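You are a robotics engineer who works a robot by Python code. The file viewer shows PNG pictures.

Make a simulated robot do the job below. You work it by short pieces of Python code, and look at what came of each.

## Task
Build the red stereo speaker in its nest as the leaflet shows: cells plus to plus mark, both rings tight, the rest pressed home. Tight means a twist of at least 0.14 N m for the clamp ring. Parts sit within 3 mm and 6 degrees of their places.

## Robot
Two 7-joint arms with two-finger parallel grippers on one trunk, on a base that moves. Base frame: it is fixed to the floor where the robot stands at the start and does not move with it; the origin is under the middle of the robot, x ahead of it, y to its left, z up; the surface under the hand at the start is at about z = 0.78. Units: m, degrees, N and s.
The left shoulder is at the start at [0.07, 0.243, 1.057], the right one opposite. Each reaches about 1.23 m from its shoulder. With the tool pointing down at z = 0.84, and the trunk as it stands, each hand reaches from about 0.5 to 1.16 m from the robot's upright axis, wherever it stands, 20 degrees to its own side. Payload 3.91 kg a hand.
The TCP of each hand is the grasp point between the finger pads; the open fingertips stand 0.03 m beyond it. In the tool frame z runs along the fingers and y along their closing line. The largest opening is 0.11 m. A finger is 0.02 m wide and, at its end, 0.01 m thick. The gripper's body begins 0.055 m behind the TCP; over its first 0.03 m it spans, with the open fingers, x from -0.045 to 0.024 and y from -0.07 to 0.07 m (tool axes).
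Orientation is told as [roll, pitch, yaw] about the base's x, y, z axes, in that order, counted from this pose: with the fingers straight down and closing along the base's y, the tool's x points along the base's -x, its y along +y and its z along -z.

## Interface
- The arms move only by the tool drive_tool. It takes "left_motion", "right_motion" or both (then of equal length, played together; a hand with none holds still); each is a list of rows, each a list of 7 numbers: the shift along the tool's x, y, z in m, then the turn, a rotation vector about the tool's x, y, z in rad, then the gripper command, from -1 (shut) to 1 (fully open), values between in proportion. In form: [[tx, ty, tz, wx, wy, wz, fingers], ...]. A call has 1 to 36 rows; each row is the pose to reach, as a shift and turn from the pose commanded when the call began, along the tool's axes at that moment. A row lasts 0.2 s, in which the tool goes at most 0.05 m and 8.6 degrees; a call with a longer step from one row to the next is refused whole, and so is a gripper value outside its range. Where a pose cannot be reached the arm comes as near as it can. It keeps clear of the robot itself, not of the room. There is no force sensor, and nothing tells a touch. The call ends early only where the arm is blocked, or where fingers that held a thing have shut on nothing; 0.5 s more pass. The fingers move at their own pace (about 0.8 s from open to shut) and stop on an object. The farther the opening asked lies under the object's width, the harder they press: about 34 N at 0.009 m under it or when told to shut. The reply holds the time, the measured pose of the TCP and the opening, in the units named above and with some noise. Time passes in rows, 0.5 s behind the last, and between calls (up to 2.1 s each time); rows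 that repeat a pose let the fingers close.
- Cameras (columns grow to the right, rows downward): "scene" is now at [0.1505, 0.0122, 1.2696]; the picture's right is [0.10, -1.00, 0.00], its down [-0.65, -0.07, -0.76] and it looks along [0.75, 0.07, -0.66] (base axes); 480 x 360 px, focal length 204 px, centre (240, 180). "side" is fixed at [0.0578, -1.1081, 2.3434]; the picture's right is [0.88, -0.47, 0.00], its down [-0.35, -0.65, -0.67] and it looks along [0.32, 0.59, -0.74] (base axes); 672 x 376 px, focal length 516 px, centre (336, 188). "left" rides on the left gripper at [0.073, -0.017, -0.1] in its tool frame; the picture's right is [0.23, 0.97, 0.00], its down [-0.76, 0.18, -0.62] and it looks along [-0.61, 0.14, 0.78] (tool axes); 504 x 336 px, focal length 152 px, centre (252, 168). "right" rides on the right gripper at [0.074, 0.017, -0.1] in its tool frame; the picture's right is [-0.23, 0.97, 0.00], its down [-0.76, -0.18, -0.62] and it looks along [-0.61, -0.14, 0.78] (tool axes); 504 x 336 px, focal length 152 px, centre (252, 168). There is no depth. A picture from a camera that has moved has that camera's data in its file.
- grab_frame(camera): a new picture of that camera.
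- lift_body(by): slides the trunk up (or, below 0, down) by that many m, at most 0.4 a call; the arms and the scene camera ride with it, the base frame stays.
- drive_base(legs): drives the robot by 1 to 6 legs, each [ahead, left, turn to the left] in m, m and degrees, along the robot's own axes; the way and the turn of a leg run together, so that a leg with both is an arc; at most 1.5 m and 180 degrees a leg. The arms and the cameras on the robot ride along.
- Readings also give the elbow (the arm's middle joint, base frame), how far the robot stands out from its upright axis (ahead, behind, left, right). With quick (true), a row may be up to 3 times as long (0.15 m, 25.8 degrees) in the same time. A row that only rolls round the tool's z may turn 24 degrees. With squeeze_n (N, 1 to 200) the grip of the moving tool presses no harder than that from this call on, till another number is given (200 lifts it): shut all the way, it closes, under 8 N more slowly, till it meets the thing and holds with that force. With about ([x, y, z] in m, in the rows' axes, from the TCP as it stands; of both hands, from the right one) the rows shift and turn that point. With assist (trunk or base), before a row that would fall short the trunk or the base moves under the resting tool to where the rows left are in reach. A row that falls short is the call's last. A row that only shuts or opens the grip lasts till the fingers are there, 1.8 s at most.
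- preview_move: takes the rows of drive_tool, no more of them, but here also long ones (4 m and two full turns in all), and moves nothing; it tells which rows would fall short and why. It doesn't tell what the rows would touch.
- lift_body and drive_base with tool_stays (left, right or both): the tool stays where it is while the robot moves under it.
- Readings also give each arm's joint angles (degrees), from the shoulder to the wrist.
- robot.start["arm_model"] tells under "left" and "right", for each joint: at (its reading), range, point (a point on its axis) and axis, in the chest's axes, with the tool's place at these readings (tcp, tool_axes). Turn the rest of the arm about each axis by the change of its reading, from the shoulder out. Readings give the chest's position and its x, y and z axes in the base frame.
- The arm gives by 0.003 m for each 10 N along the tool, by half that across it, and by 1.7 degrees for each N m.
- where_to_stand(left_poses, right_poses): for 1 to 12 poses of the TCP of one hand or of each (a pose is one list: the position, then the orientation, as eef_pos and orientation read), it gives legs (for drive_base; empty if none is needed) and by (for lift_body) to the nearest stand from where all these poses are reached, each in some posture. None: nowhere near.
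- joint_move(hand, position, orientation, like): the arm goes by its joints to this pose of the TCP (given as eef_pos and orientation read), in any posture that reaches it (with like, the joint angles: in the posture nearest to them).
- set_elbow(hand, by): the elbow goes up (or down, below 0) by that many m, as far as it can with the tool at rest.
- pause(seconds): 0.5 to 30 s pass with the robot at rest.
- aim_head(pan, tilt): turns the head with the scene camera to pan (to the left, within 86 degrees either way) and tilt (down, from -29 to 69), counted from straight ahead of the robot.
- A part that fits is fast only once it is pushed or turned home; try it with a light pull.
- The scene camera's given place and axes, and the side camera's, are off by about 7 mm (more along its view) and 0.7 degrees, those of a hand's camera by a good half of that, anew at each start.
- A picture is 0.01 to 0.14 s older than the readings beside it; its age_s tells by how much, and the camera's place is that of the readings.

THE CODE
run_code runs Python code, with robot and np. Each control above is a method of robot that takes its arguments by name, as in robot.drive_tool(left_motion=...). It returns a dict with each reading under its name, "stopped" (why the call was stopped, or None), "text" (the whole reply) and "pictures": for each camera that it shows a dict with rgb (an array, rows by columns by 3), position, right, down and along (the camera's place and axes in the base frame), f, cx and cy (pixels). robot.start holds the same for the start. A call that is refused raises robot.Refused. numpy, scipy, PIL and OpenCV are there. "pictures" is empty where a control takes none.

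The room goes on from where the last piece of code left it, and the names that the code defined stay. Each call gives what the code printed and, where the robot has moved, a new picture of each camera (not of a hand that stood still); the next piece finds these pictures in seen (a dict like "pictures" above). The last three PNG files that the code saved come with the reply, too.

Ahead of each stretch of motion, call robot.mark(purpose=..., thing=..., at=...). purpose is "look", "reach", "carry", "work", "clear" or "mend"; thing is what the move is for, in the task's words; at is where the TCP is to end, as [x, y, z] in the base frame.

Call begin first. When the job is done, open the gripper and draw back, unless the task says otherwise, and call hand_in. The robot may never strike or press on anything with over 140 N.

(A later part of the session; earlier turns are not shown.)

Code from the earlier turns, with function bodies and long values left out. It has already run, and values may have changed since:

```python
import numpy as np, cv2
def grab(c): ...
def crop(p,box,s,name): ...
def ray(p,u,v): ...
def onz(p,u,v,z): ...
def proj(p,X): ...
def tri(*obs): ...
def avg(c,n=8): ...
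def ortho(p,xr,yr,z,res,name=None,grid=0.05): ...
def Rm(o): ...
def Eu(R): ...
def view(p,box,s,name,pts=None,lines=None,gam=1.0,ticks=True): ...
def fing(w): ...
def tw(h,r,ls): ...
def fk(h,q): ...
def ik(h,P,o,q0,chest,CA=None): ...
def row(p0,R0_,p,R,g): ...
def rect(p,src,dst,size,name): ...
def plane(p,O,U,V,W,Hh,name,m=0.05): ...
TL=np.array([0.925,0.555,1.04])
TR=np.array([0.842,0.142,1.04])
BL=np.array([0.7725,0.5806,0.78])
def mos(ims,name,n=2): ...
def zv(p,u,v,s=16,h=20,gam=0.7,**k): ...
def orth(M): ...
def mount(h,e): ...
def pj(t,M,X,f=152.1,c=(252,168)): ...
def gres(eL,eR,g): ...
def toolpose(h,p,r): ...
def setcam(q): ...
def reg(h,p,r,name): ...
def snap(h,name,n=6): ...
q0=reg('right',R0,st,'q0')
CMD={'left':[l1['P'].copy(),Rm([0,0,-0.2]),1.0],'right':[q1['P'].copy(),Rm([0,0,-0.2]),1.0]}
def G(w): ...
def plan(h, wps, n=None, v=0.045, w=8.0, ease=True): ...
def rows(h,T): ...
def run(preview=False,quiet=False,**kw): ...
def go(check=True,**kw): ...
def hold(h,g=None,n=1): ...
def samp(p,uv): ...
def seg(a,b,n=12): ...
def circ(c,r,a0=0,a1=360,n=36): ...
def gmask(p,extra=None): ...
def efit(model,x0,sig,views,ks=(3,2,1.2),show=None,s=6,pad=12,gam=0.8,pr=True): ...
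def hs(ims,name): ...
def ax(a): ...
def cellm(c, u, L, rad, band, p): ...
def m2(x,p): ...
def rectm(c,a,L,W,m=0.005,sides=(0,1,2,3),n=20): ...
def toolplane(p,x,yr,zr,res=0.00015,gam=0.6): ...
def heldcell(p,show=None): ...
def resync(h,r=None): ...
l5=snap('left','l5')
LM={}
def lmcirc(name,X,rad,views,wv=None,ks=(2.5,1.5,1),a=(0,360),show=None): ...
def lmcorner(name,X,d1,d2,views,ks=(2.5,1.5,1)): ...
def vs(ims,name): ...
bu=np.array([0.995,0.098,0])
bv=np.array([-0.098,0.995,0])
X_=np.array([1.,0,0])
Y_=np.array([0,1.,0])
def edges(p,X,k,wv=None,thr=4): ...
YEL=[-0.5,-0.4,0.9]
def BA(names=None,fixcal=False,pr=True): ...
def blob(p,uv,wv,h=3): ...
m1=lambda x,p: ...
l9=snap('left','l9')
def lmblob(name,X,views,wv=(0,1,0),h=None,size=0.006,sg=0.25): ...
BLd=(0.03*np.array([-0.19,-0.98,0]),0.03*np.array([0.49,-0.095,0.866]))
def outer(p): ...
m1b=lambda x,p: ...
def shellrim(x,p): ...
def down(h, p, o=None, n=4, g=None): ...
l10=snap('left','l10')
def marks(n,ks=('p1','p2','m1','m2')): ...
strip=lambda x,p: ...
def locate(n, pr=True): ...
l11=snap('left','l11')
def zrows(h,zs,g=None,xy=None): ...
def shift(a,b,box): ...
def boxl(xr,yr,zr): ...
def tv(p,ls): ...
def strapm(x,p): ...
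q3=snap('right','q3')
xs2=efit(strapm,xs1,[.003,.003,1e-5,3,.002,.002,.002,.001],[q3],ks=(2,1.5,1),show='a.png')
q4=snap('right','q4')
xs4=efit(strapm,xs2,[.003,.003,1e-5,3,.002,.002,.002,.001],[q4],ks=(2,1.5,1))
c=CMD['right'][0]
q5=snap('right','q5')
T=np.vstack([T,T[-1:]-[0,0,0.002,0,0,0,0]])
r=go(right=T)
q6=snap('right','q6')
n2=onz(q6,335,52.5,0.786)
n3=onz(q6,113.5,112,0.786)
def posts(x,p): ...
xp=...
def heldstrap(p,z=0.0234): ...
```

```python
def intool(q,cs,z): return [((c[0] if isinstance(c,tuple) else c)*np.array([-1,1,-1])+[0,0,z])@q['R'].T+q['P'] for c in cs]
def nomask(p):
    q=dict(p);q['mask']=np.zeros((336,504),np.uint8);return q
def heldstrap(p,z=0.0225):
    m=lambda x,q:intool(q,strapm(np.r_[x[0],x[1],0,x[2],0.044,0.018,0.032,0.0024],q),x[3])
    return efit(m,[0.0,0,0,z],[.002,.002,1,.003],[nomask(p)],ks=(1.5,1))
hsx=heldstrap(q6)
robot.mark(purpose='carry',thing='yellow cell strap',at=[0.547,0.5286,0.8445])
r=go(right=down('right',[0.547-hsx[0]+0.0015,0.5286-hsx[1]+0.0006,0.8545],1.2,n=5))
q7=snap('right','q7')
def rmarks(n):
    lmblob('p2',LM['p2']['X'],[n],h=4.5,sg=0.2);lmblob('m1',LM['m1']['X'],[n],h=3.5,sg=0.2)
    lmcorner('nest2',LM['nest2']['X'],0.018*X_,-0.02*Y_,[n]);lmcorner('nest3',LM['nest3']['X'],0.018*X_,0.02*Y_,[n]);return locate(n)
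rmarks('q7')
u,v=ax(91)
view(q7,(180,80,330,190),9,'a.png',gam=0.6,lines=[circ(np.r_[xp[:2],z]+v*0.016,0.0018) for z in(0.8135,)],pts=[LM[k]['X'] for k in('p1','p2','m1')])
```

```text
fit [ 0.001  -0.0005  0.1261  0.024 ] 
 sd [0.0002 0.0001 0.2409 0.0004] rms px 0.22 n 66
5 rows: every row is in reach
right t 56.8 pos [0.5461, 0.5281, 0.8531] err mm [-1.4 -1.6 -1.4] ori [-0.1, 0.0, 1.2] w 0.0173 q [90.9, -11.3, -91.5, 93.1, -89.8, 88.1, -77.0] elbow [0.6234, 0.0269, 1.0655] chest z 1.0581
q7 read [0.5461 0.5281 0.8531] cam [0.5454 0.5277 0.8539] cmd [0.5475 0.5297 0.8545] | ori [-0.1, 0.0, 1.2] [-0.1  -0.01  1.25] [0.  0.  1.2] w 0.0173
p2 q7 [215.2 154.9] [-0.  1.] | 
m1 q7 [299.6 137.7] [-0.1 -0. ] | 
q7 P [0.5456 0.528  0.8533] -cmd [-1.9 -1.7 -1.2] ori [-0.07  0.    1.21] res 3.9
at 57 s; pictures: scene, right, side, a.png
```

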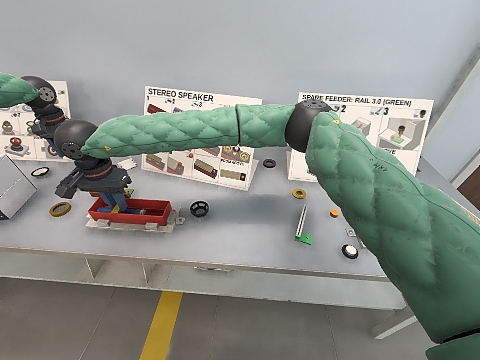

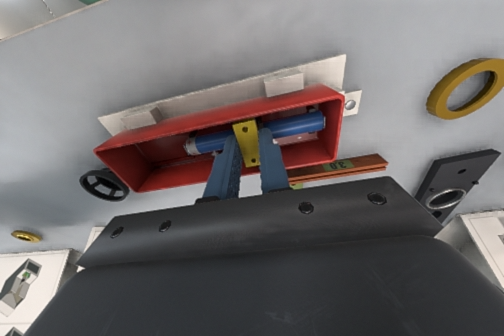

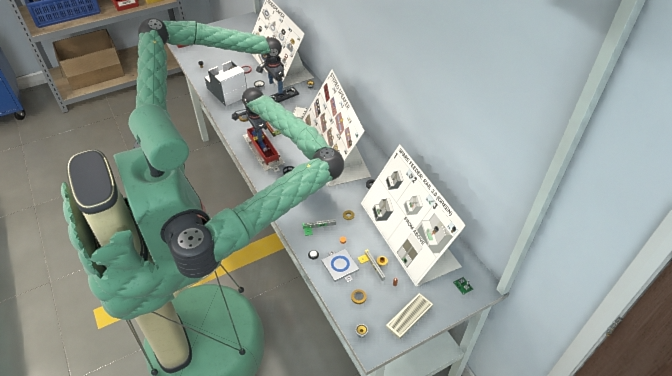

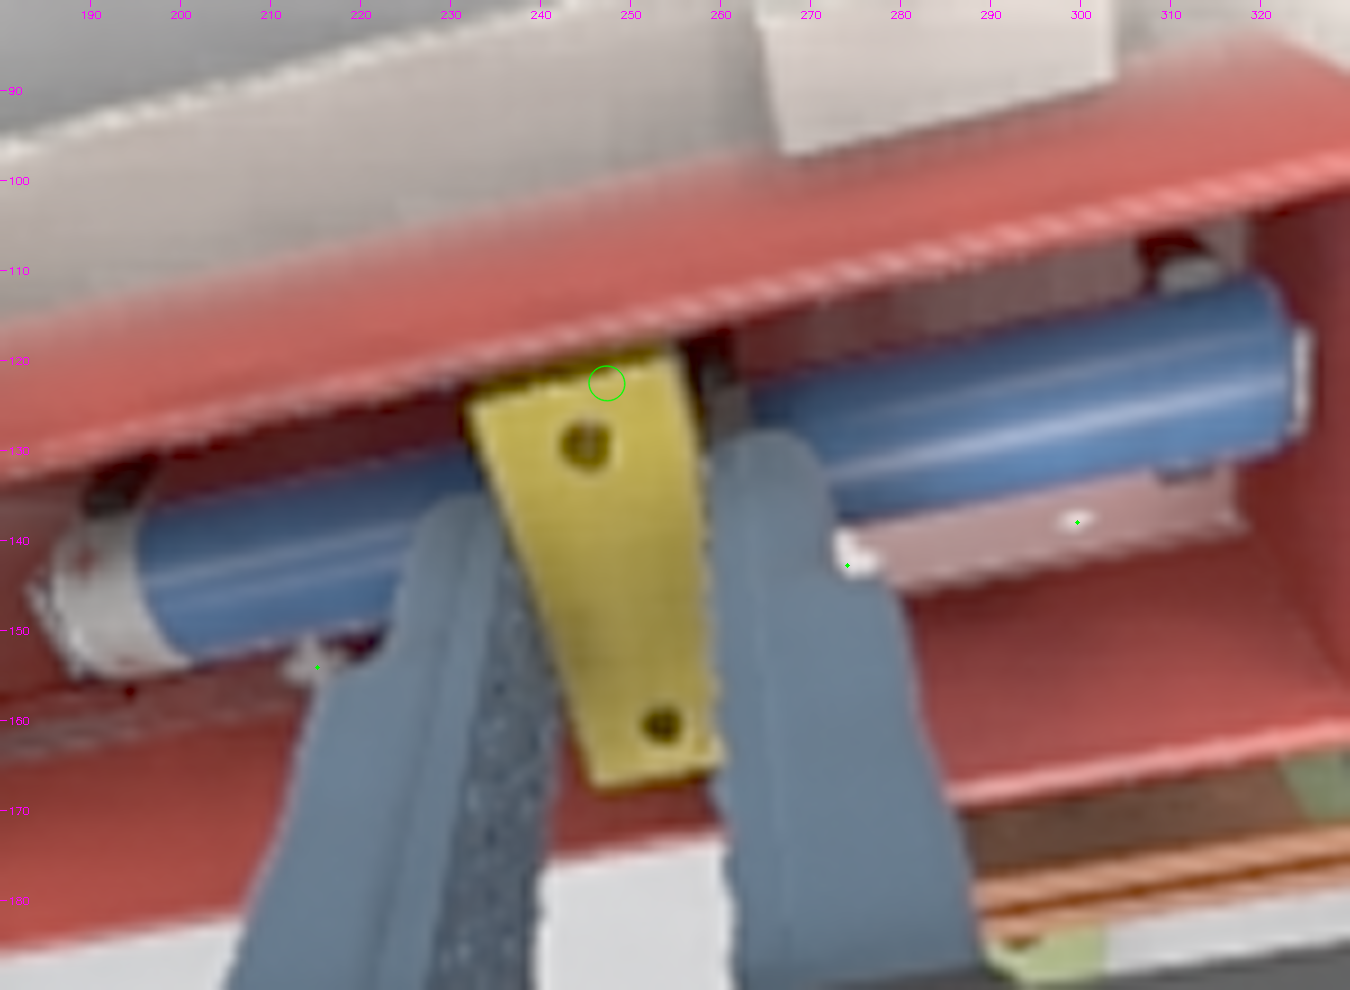

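```python
LM['p2']['o'].pop('q7')
robot.mark(purpose='carry',thing='yellow cell strap',at=[0.5465,0.5289,0.8445])
c=CMD['right'][0]+[0.0009,0.0009,0]
r=go(right=zrows('right',(0.854,0.8525,0.850,0.847,0.8445,0.843),xy=c[:2]),check=False)
q8=snap('right','q8')
def rmarks(n):
    lmblob('m1',LM['m1']['X'],[n],h=3.5,sg=0.2)
    lmcorner('nest2',LM['nest2']['X'],0.018*X_,-0.02*Y_,[n]);lmcorner('nest3',LM['nest3']['X'],0.018*X_,0.02*Y_,[n]);return locate(n)
rmarks('q8');heldstrap(q8)
hs([view(p,(215,100,295,180),8,None,gam=0.6) for p in(q7,q8)],'a.png')
```

```text
right t 58.3 pos [0.5486, 0.5286, 0.8453] err mm [ 0.2 -2.   2.3] ori [-0.1, -0.1, 1.2] w 0.0173 q [90.5, -11.3, -92.1, 92.8, -90.3, 87.7, -77.3] elbow [0.6234, 0.028, 1.0626] chest z 1.0582
q8 read [0.5486 0.5286 0.8453] cam [0.5484 0.5285 0.8465] cmd [0.5484 0.5306 0.843 ] | ori [-0.1, -0.1, 1.2] [-0.16 -0.1   1.19] [0.  0.  1.2] w 0.0173
m1 q8 [300.8 139.3] [-0.   0.5] | 
q8 P [0.548  0.5286 0.8457] -cmd [-0.4 -2.   2.7] ori [-0.11 -0.09  1.19] res 0.5
fit [ 0.     -0.0002  0.1369  0.0223] 
 sd [0.0002 0.0001 0.2236 0.0004] rms px 0.17 n 67
at 58 s; pictures: scene, right, side, a.png
```

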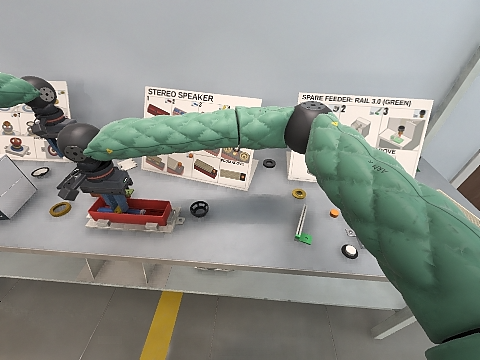

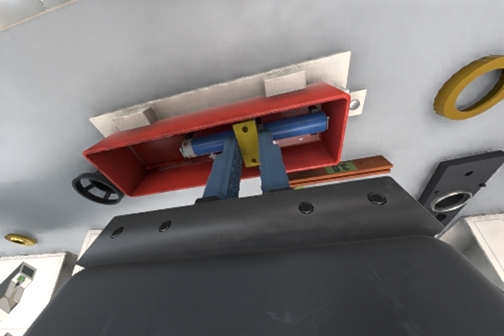

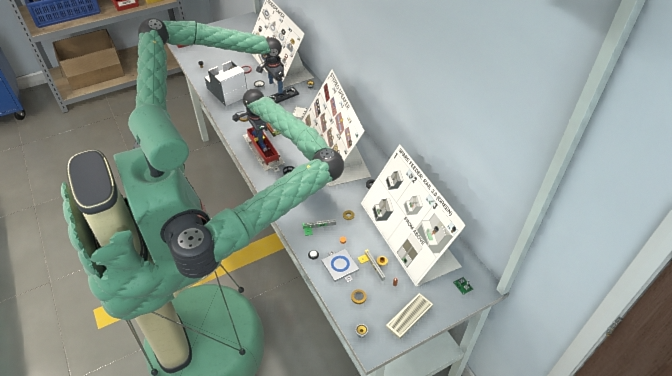

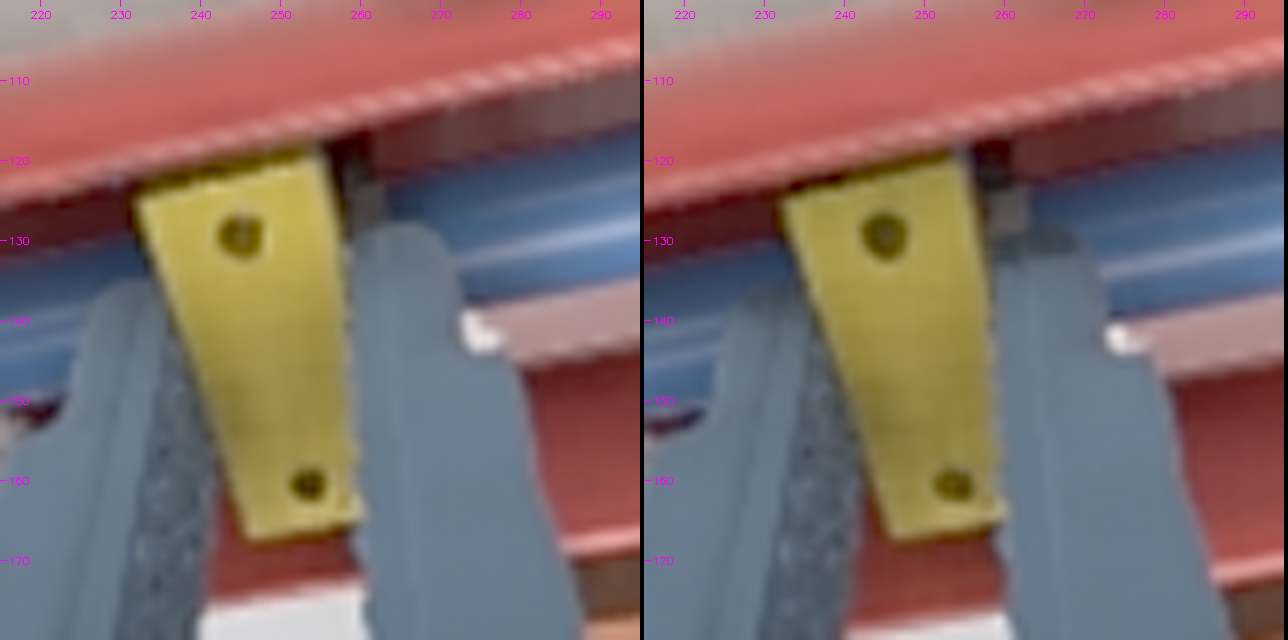

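```python
robot.mark(purpose='work',thing='yellow cell strap',at=[0.5475,0.5286,0.8435])
c=CMD['right'][0]+[-0.0003,-0.0005,0]
r=go(right=zrows('right',(0.842,0.840,0.838,0.836,0.8355),xy=c[:2]),squeeze_n=25,check=False)
q9=snap('right','q9');rmarks('q9');heldstrap(q9)
r=go(right=zrows('right',(0.842,0.8455,0.847)),check=False)
q10=snap('right','q10')
for nm,b in(('strap',(238,122,254,136)),('cell',(305,105,332,135)),('band',(176,135,200,160)),('rim',(325,155,345,172)),('nest',(335,45,358,68)),('nest',(84,112,104,130))):
    print(nm,shift(q8,q9,b),shift(q9,q10,b))
hs([view(p,(215,100,295,180),6,None,gam=0.6) for p in(q8,q9,q10)],'a.png')
```

```text
right t 59.4 pos [0.5472, 0.53, 0.8456] err mm [-0.9 -0.1 10.1] ori [0.1, -0.4, 1.3] w 0.0172 q [90.4, -11.4, -92.2, 92.7, -90.4, 87.6, -77.2] elbow [0.6224, 0.0304, 1.0609] chest z 1.0583
q9 read [0.5472 0.53   0.8456] cam [0.5474 0.5287 0.8457] cmd [0.5481 0.5301 0.8355] | ori [0.1, -0.4, 1.3] [-0.02 -0.26  1.23] [0.  0.  1.2] w 0.0172
m1 q9 [300.8 139.3] [ 1.  -0.6] | 
q9 P [0.5472 0.5282 0.8459] -cmd [-0.9 -1.8 10.4] ori [ 0.03 -0.34  1.2 ] res 1.8
fit [ 0.0001 -0.0002  0.1539  0.0224] 
 sd [0.0002 0.0001 0.2356 0.0004] rms px 0.20 n 65
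right t 60.2 pos [0.547, 0.53, 0.8459] err mm [-1.1 -0.1 -1.1] ori [0.0, -0.3, 1.3] w 0.0172 q [90.6, -11.3, -92.1, 93.0, -90.3, 87.7, -77.1] elbow [0.6232, 0.0297, 1.0626] chest z 1.0578
q10 read [0.547  0.53   0.8459] cam [0.5486 0.528  0.8464] cmd [0.5481 0.5301 0.847 ] | ori [0.0, -0.3, 1.3] [-0.06 -0.19  1.23] [0.  0.  1.2] w 0.0172
strap [-0.04  0.03] [ 0.07 -0.02]
cell [0.07 0.08] [0.06 0.04]
band [-0.08 -0.09] [-0.02 -0.08]
rim [-0.02  0.19] [-0.03  0.05]
nest [0.18 0.67] [-0.06  0.48]
nest [0.38 0.73] [ 0.93 -0.18]
at 60 s; pictures: scene, side, a.png
```

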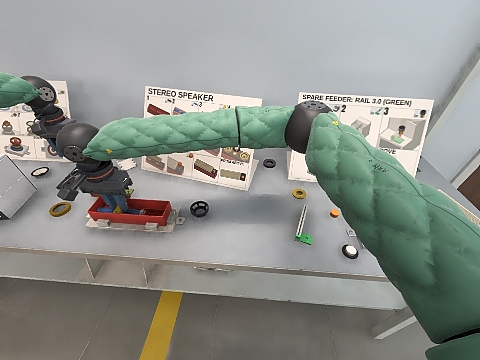

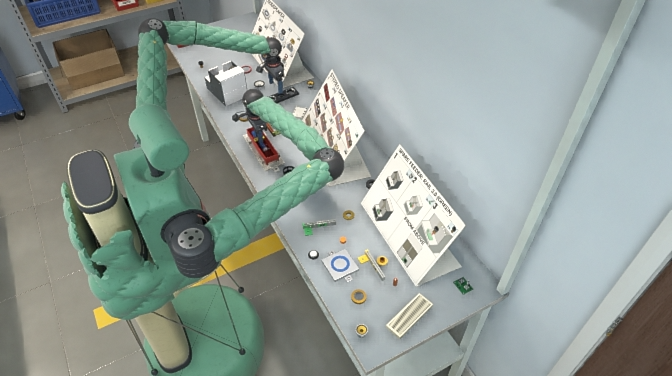

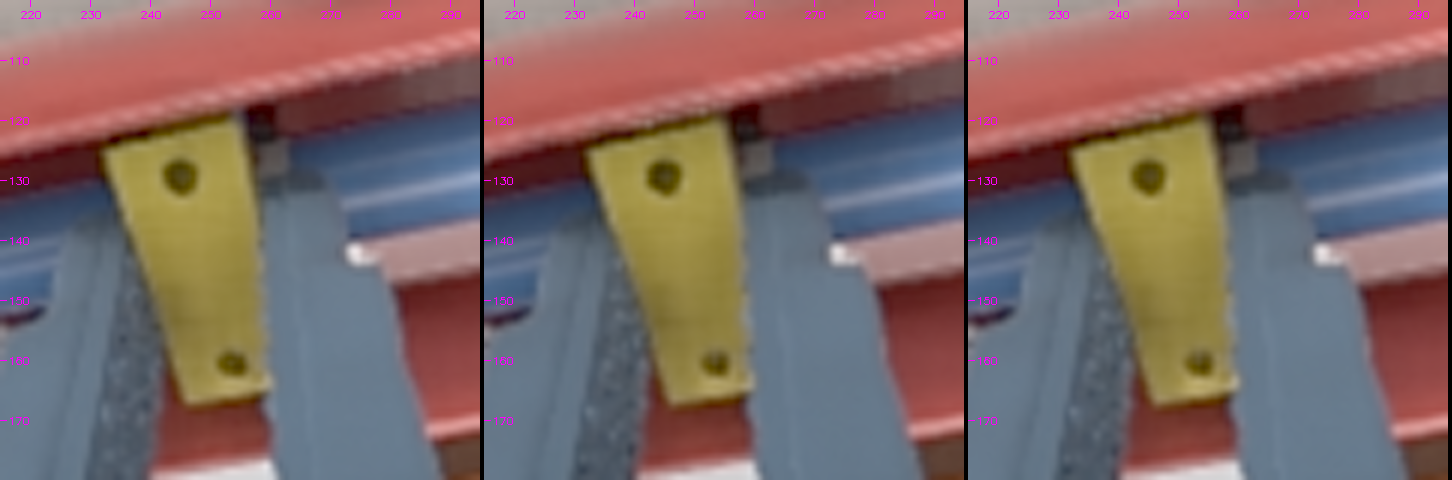

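```python
for k in LM: LM[k]['o'].pop('q9',None)
robot.mark(purpose='work',thing='yellow cell strap',at=[0.5475,0.5286,0.8485])
r=go(right=zrows('right',(0.849,)),check=False)
q11=snap('right','q11')
for nm,b in(('strap',(238,122,254,136)),('cell',(305,105,332,135)),('band',(176,135,200,160)),('rim',(325,155,345,172)),('nest',(335,45,358,68)),('nest',(84,112,104,130))):
    print(nm,shift(q9,q11,b))
hs([ortho(p,(0.86,0.99),(-0.54,-0.42),0.7815,0.0002,None,0.01) for p in(q5,q3)],'a.png')
plane(q0,TL+0.72*(TR-TL)+0.08*(BL-TL),0.3*(TR-TL),0.34*(BL-TL),1200,960,'b.png')
view(l5,(45,150,130,220),14,'c.png')
```

```text
right t 60.9 pos [0.5461, 0.5285, 0.8499] err mm [-2.  -1.6  0.9] ori [0.0, -0.4, 1.3] w 0.0172 q [90.8, -11.2, -91.9, 93.2, -90.2, 87.8, -77.0] elbow [0.6207, 0.029, 1.0648] chest z 1.0581
q11 read [0.5461 0.5285 0.8499] cam [0.5477 0.5267 0.8489] cmd [0.5481 0.5301 0.849 ] | ori [0.0, -0.4, 1.3] [-0.09 -0.17  1.24] [0.  0.  1.2] w 0.0172
strap [0.08 0.01]
cell [0.09 0.01]
band [ 0.03 -0.05]
rim [ 0.12 -0.43]
nest [-0.89  0.08]
nest [ 2.99 -1.51]
at 61 s; pictures: scene, side, a.png, b.png, c.png
```

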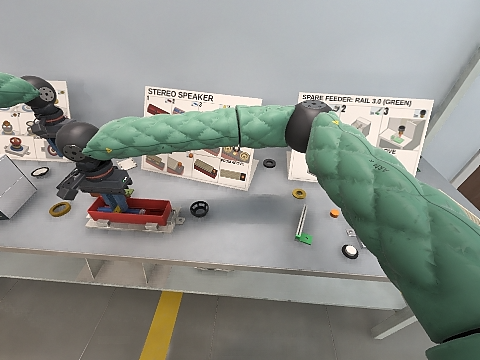

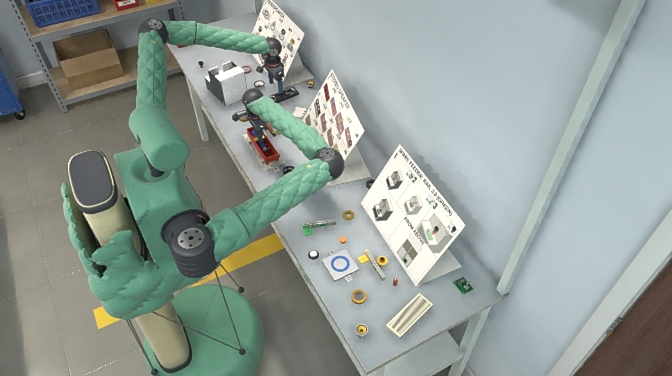

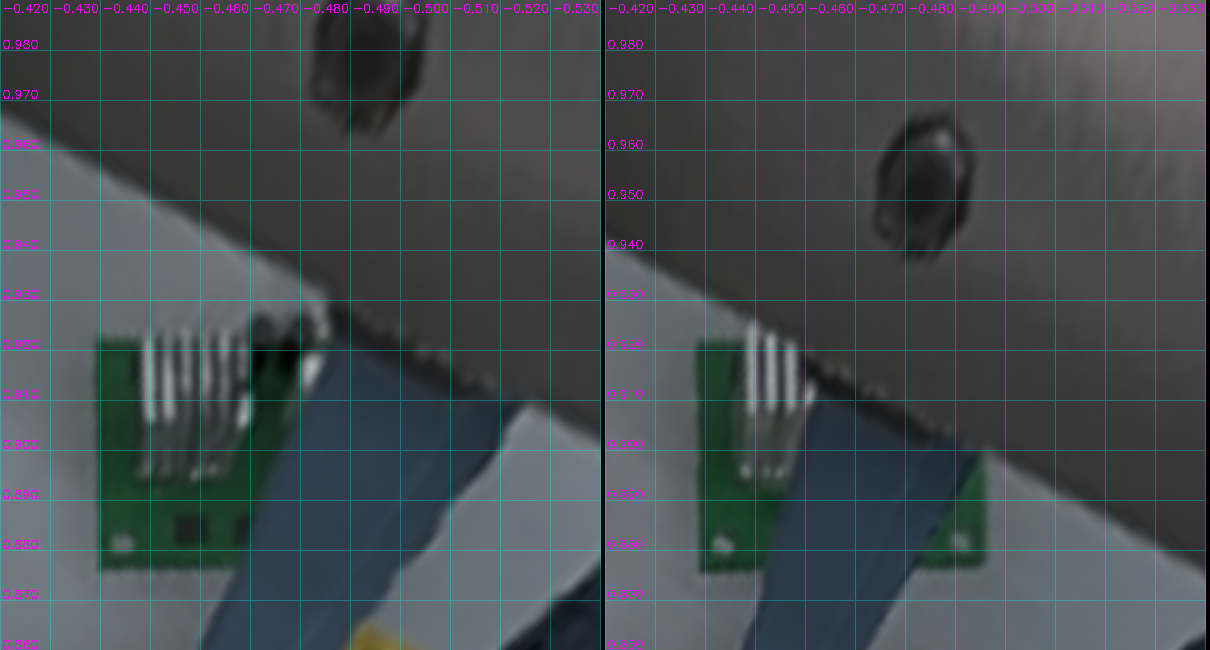

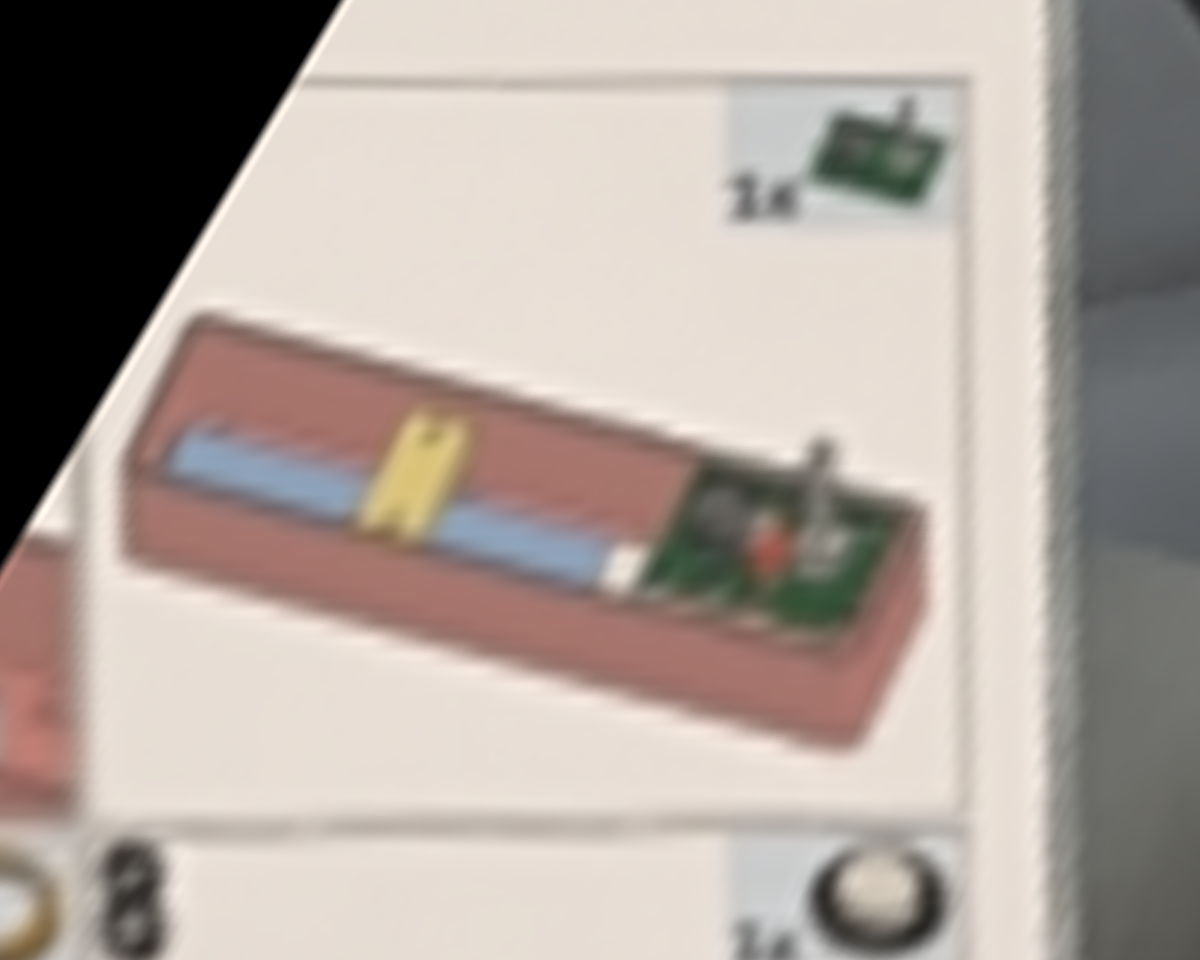

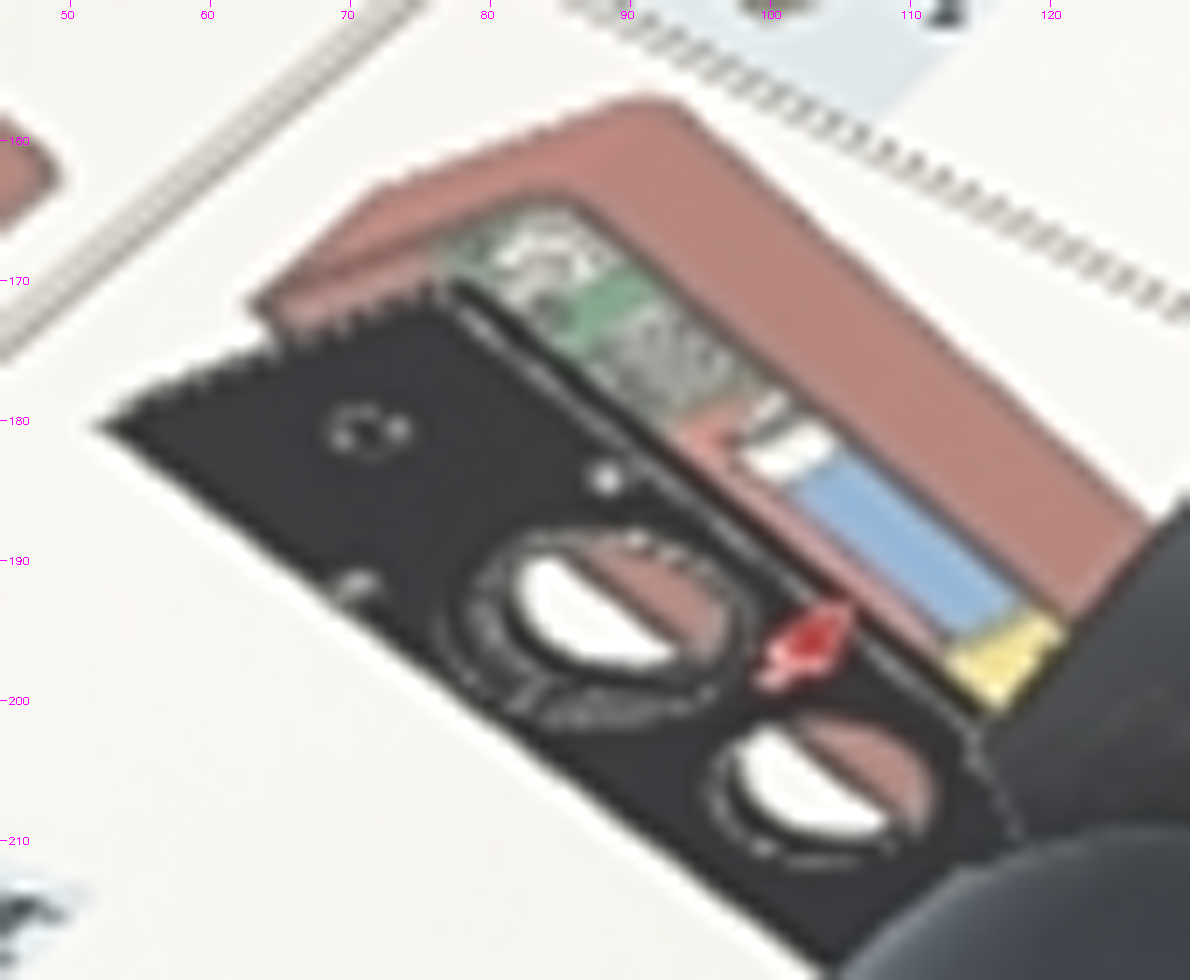

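```python
robot.mark(purpose='clear',thing='yellow cell strap',at=[0.547,0.5286,0.88])
T=np.vstack([zrows('right',(0.845,)),zrows('right',(0.845,),G(0.028))])
r=go(right=T,check=False,squeeze_n=15)
assert r['right_width']>0.024
robot.mark(purpose='reach',thing='circuit board',at=[0.899,-0.480,0.835])
c=CMD['right'][0]
T=plan('right',[(c+[0,0,0.035],None,None),([0.56,0.40,0.92],0,None),([0.63,-0.25,0.93],-8,None),([0.76,-0.485,0.92],-12,None),([0.898,-0.487,0.885],-12,None)],v=0.049)
r=go(right=T)
q12=snap('right','q12');S12=avg('scene')
view(q12,(200,70,320,180),10,'a.png',gam=0.6)
view(S12,(80,185,190,240),10,'c.png')
```

```text
right t 61.8 pos [0.5467, 0.5287, 0.8466] err mm [-1.4 -1.4  1.6] ori [-0.1, -0.1, 1.2] w 0.0277 q [90.5, -11.4, -92.1, 93.0, -90.2, 87.7, -77.1] elbow [0.6211, 0.0293, 1.0623] chest z 1.0582
28 rows: every row is in reach
right t 68.5 pos [0.8981, -0.4874, 0.8846] err mm [ 0.1 -0.4 -0.4] ori [-0.1, -0.1, -11.9] w 0.0277 q [89.2, 60.7, -86.0, 74.2, -91.4, 92.5, -155.0] elbow [0.3942, -0.5633, 1.0556] chest z 1.0575
q12 read [ 0.8981 -0.4874  0.8846] cam [ 0.8979 -0.4879  0.8849] cmd [ 0.898 -0.487  0.885] | ori [-0.1, -0.1, -11.9] [ -0.02  -0.09 -11.76] [  0.   0. -12.] w 0.0277
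at 69 s; pictures: scene, right, side, a.png, c.png
```

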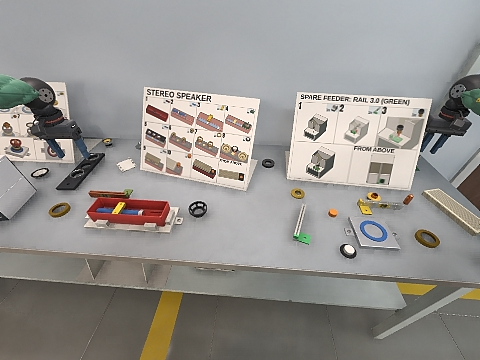

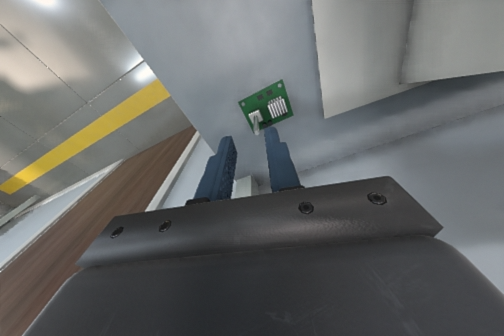

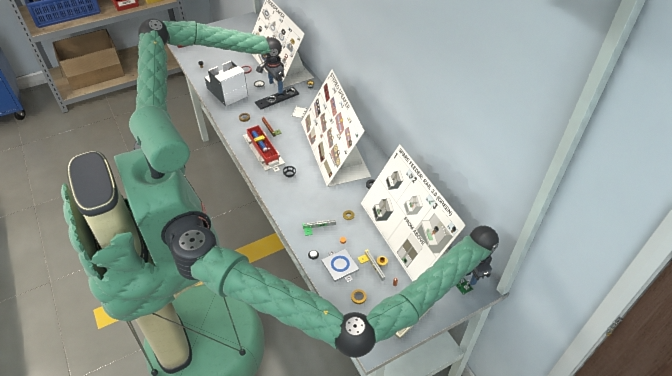

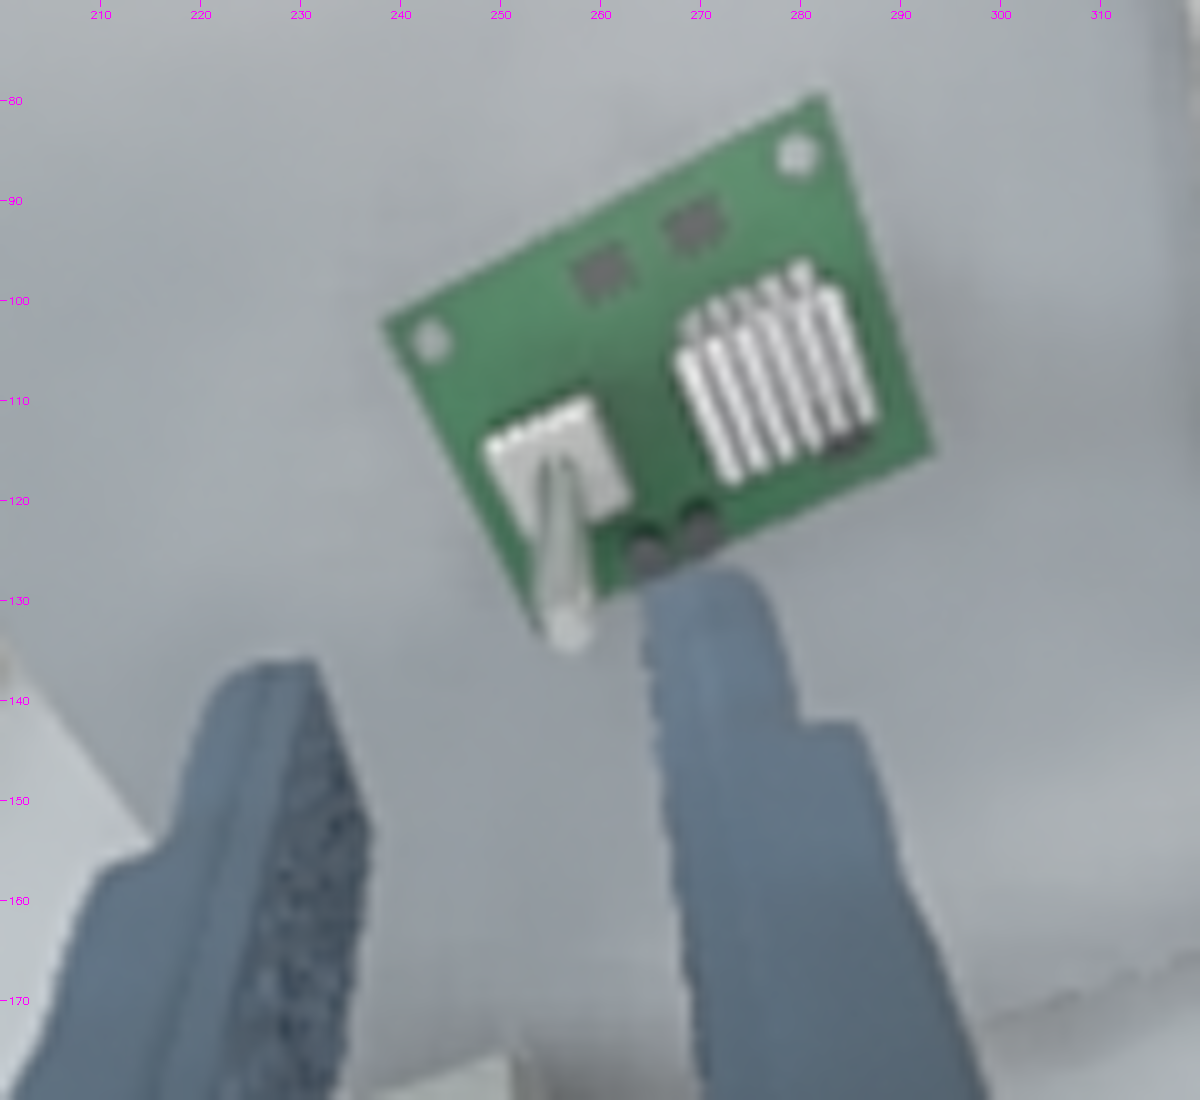

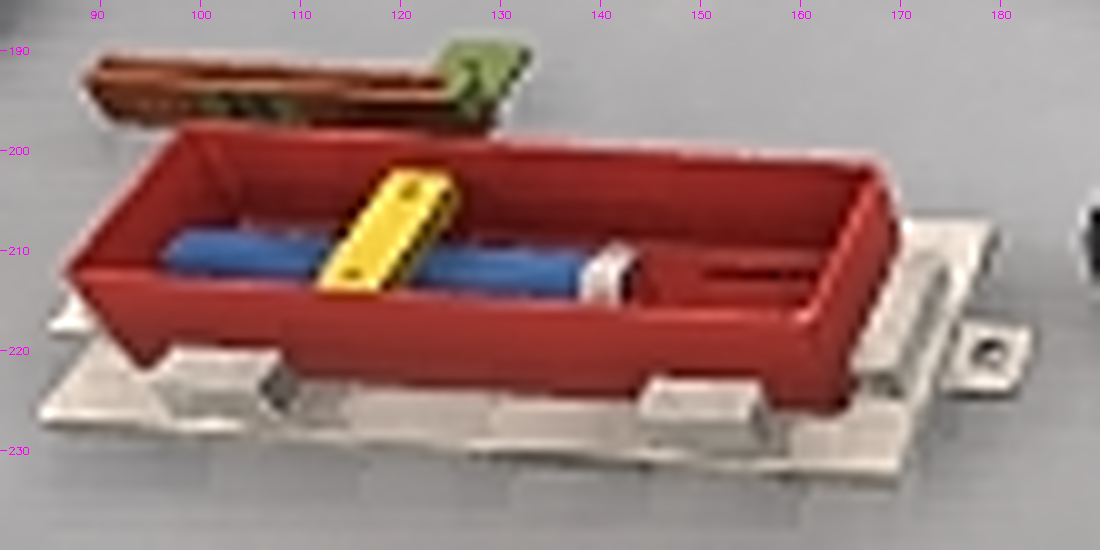

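```python
def pcbm(x,p):
    u,v=ax(x[3]);c=x[:3]
    o=rectm(c,x[3],x[4],x[5],m=0.002,n=20,sides=(0,1,3))+[seg(c+u*x[4]/2+v*0.008,c+u*x[4]/2+v*0.027,8)]
    return o+[circ(c-u*x[6]+s*v*x[7]/2,0.0022,n=14) for s in(-1,1)]
xb=efit(pcbm,[0.899,-0.468,0.7815,0.5,0.046,0.058,0.018,0.048],[.003,.003,1e-5,2,.002,.002,.001,.002],[q12],ks=(2,1),show='a.png')
for z in(0.786,0.789,0.792): print(z,[onz(q12,u,v,z)[:2] for u,v in((248,114.3),(259,109.3),(263.3,120),(255.7,117.2))])
for z in(0.825,0.83,0.835,0.84): print(z,onz(q12,256.8,132.7,z))
print('sink',[onz(q12,u,v,0.792)[:2] for u,v in((267,105),(272.5,119))],'caps',[onz(q12,u,v,0.79)[:2] for u,v in((264.7,125.5),(269.8,123))])
```

```text
fit [ 0.9002 -0.4673  0.7815  0.9617  0.0457  0.0575  0.0179  0.0476] 
 sd [0.0001 0.0001 0.     0.1714 0.0002 0.0001 0.0002 0.0002] rms px 0.13 n 86
0.786 [array([ 0.8953, -0.4907]), array([ 0.8954, -0.4756]), array([ 0.9101, -0.4759]), array([ 0.9027, -0.4833])]
0.789 [array([ 0.8944, -0.4901]), array([ 0.8945, -0.4753]), array([ 0.909 , -0.4756]), array([ 0.9017, -0.4829])]
0.792 [array([ 0.8935, -0.4896]), array([ 0.8936, -0.475 ]), array([ 0.9079, -0.4753]), array([ 0.9007, -0.4825])]
0.825 [ 0.9054 -0.4838  0.825 ]
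0.83 [ 0.9032 -0.4829  0.83  ]
0.835 [ 0.901 -0.482  0.835]
0.84 [ 0.8987 -0.4811  0.84  ]
sink [array([ 0.8929, -0.4645]), array([ 0.9114, -0.4644])] caps [array([ 0.9161, -0.4766]), array([ 0.9157, -0.4694])]
at 69 s; pictures: a.png
```

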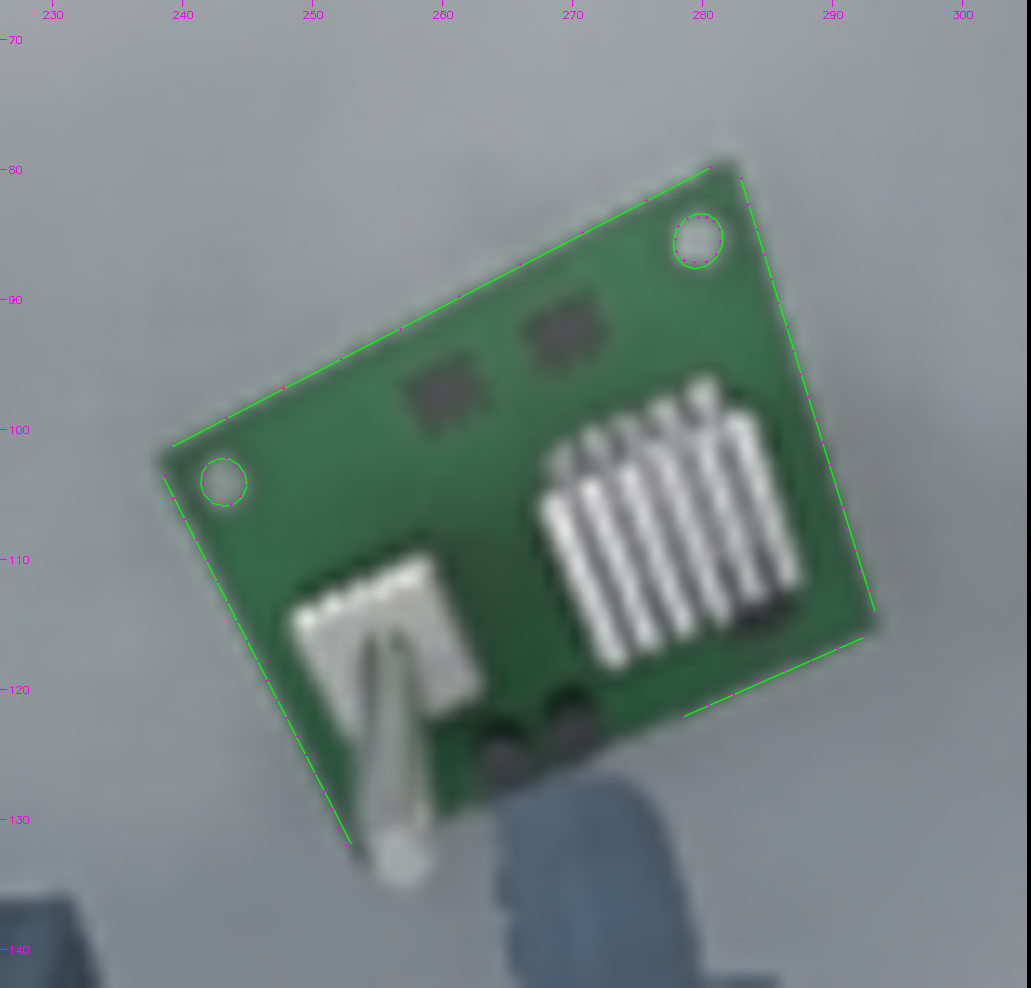

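```python
robot.mark(purpose='reach',thing='circuit board',at=[0.9005,-0.4823,0.830])
T=plan('right',[([0.9008,-0.482,0.868],None,G(0.024)),([0.9008,-0.482,0.830],None,G(0.018))],n=4);T=np.vstack([T,T[-1:]]);T[-1,6]=-1
r=go(right=T,squeeze_n=20)
q13=snap('right','q13')
def heldpcb(p,x0,sz=0.003,show=None):
    def m(x,q):
        u,v=ax(x[2]);c=np.r_[x[:2],0]
        o=rectm(c,x[2],0.046,0.058,m=0.002,n=20,sides=(0,1))+[circ(c-u*0.018+s*v*0.024,0.0023,n=14) for s in(-1,1)]+rectm(c-[0,0,0.0012],x[2],0.046,0.058,m=0.002,n=40,sides=(3,))
        return intool(q,o,x[3])
    return efit(m,x0,[.002,.002,3,sz],[p],ks=(2.5,1.5,1),show=show)
hp=heldpcb(q13,[-0.0034,0.0146,13,0.0485],show='a.png')
hp=heldpcb(q13,[-0.0034,0.0146,13,q13['P'][2]-0.781],sz=1e-5)
```

```text
5 rows: every row is in reach
right t 70.7 pos [0.8995, -0.4842, 0.8298] err mm [-1.3 -2.2 -0.2] ori [-0.2, 0.1, -11.8] w 0.005 q [85.6, 60.2, -86.5, 73.9, -92.2, 88.9, -154.7] elbow [0.3975, -0.5642, 1.039] chest z 1.0575
q13 read [ 0.8995 -0.4842  0.8298] cam [ 0.8994 -0.4849  0.8312] cmd [ 0.9008 -0.482   0.83  ] | ori [-0.2, 0.1, -11.8] [ -0.12   0.32 -11.82] [  0.   0. -12.] w 0.005
fit [-0.0015  0.0146 12.8274  0.0508] 
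 sd [0.0001 0.0001 0.1632 0.0004] rms px 0.26 n 72
fit [-0.0018  0.0144 12.666   0.0495] 
 sd [0.0001 0.0001 0.1598 0.    ] rms px 0.30 n 72
at 71 s; pictures: scene, right, side, a.png
```

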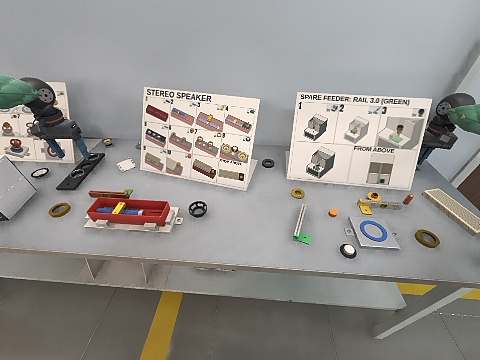

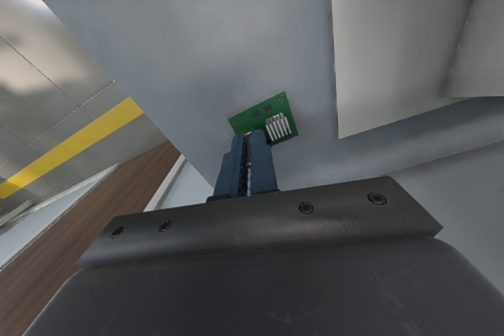

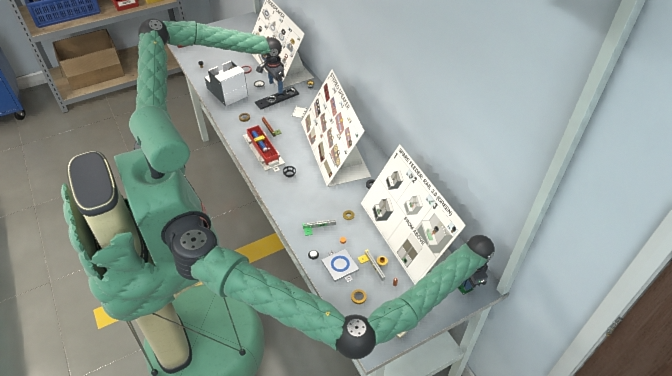

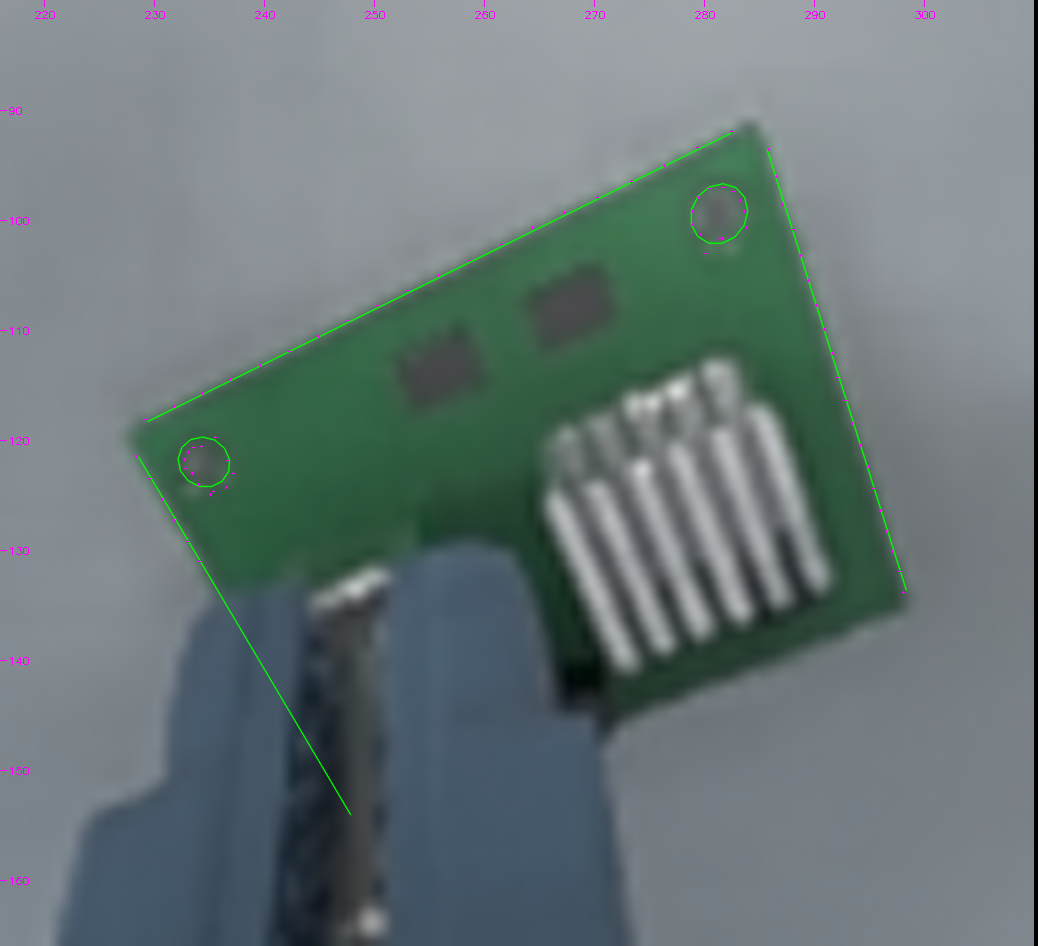

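```python
robot.mark(purpose='carry',thing='circuit board',at=[0.5477,0.4112,0.888])
c=CMD['right'][0]
T=plan('right',[(c+[-0.003,-0.004,0.03],None,None),([0.77,-0.487,0.92],None,None),([0.63,-0.27,0.935],None,None),([0.555,0.33,0.925],None,None),([0.549,0.412,0.892],-11.6,None)],v=0.048)
T=np.vstack([T,T[-1:]-[0,0,0.003,0,0,0,0]])
r=go(right=T)
q14=snap('right','q14');print(shift(q13,q14,(250,105,290,130)))
hp=heldpcb(q14,hp,sz=1e-5)
view(q14,(150,40,450,190),5,'a.png',gam=0.6,pts=[LM[k]['X'] for k in('p1','p2','m1','m2','t1','t2','nest1','nest2','nest3')])
```

```text
27 rows: every row is in reach
right t 77.2 pos [0.549, 0.4104, 0.8895] err mm [ 0.  -1.6  0.5] ori [-0.2, 0.2, -11.8] w 0.0051 q [92.6, 1.0, -89.0, 106.8, -87.4, 90.1, -62.5] elbow [0.6412, -0.0832, 1.0823] chest z 1.0571
q14 read [0.549  0.4104 0.8895] cam [0.5497 0.4103 0.8915] cmd [0.549 0.412 0.889] | ori [-0.2, 0.2, -11.8] [ -0.28   0.28 -11.88] [  0.    0.  -11.6] w 0.0051
[0.29 0.61]
fit [-0.0021  0.0147 12.3803  0.0495] 
 sd [0.0001 0.0001 0.1632 0.    ] rms px 0.34 n 74
at 77 s; pictures: scene, right, side, a.png
```

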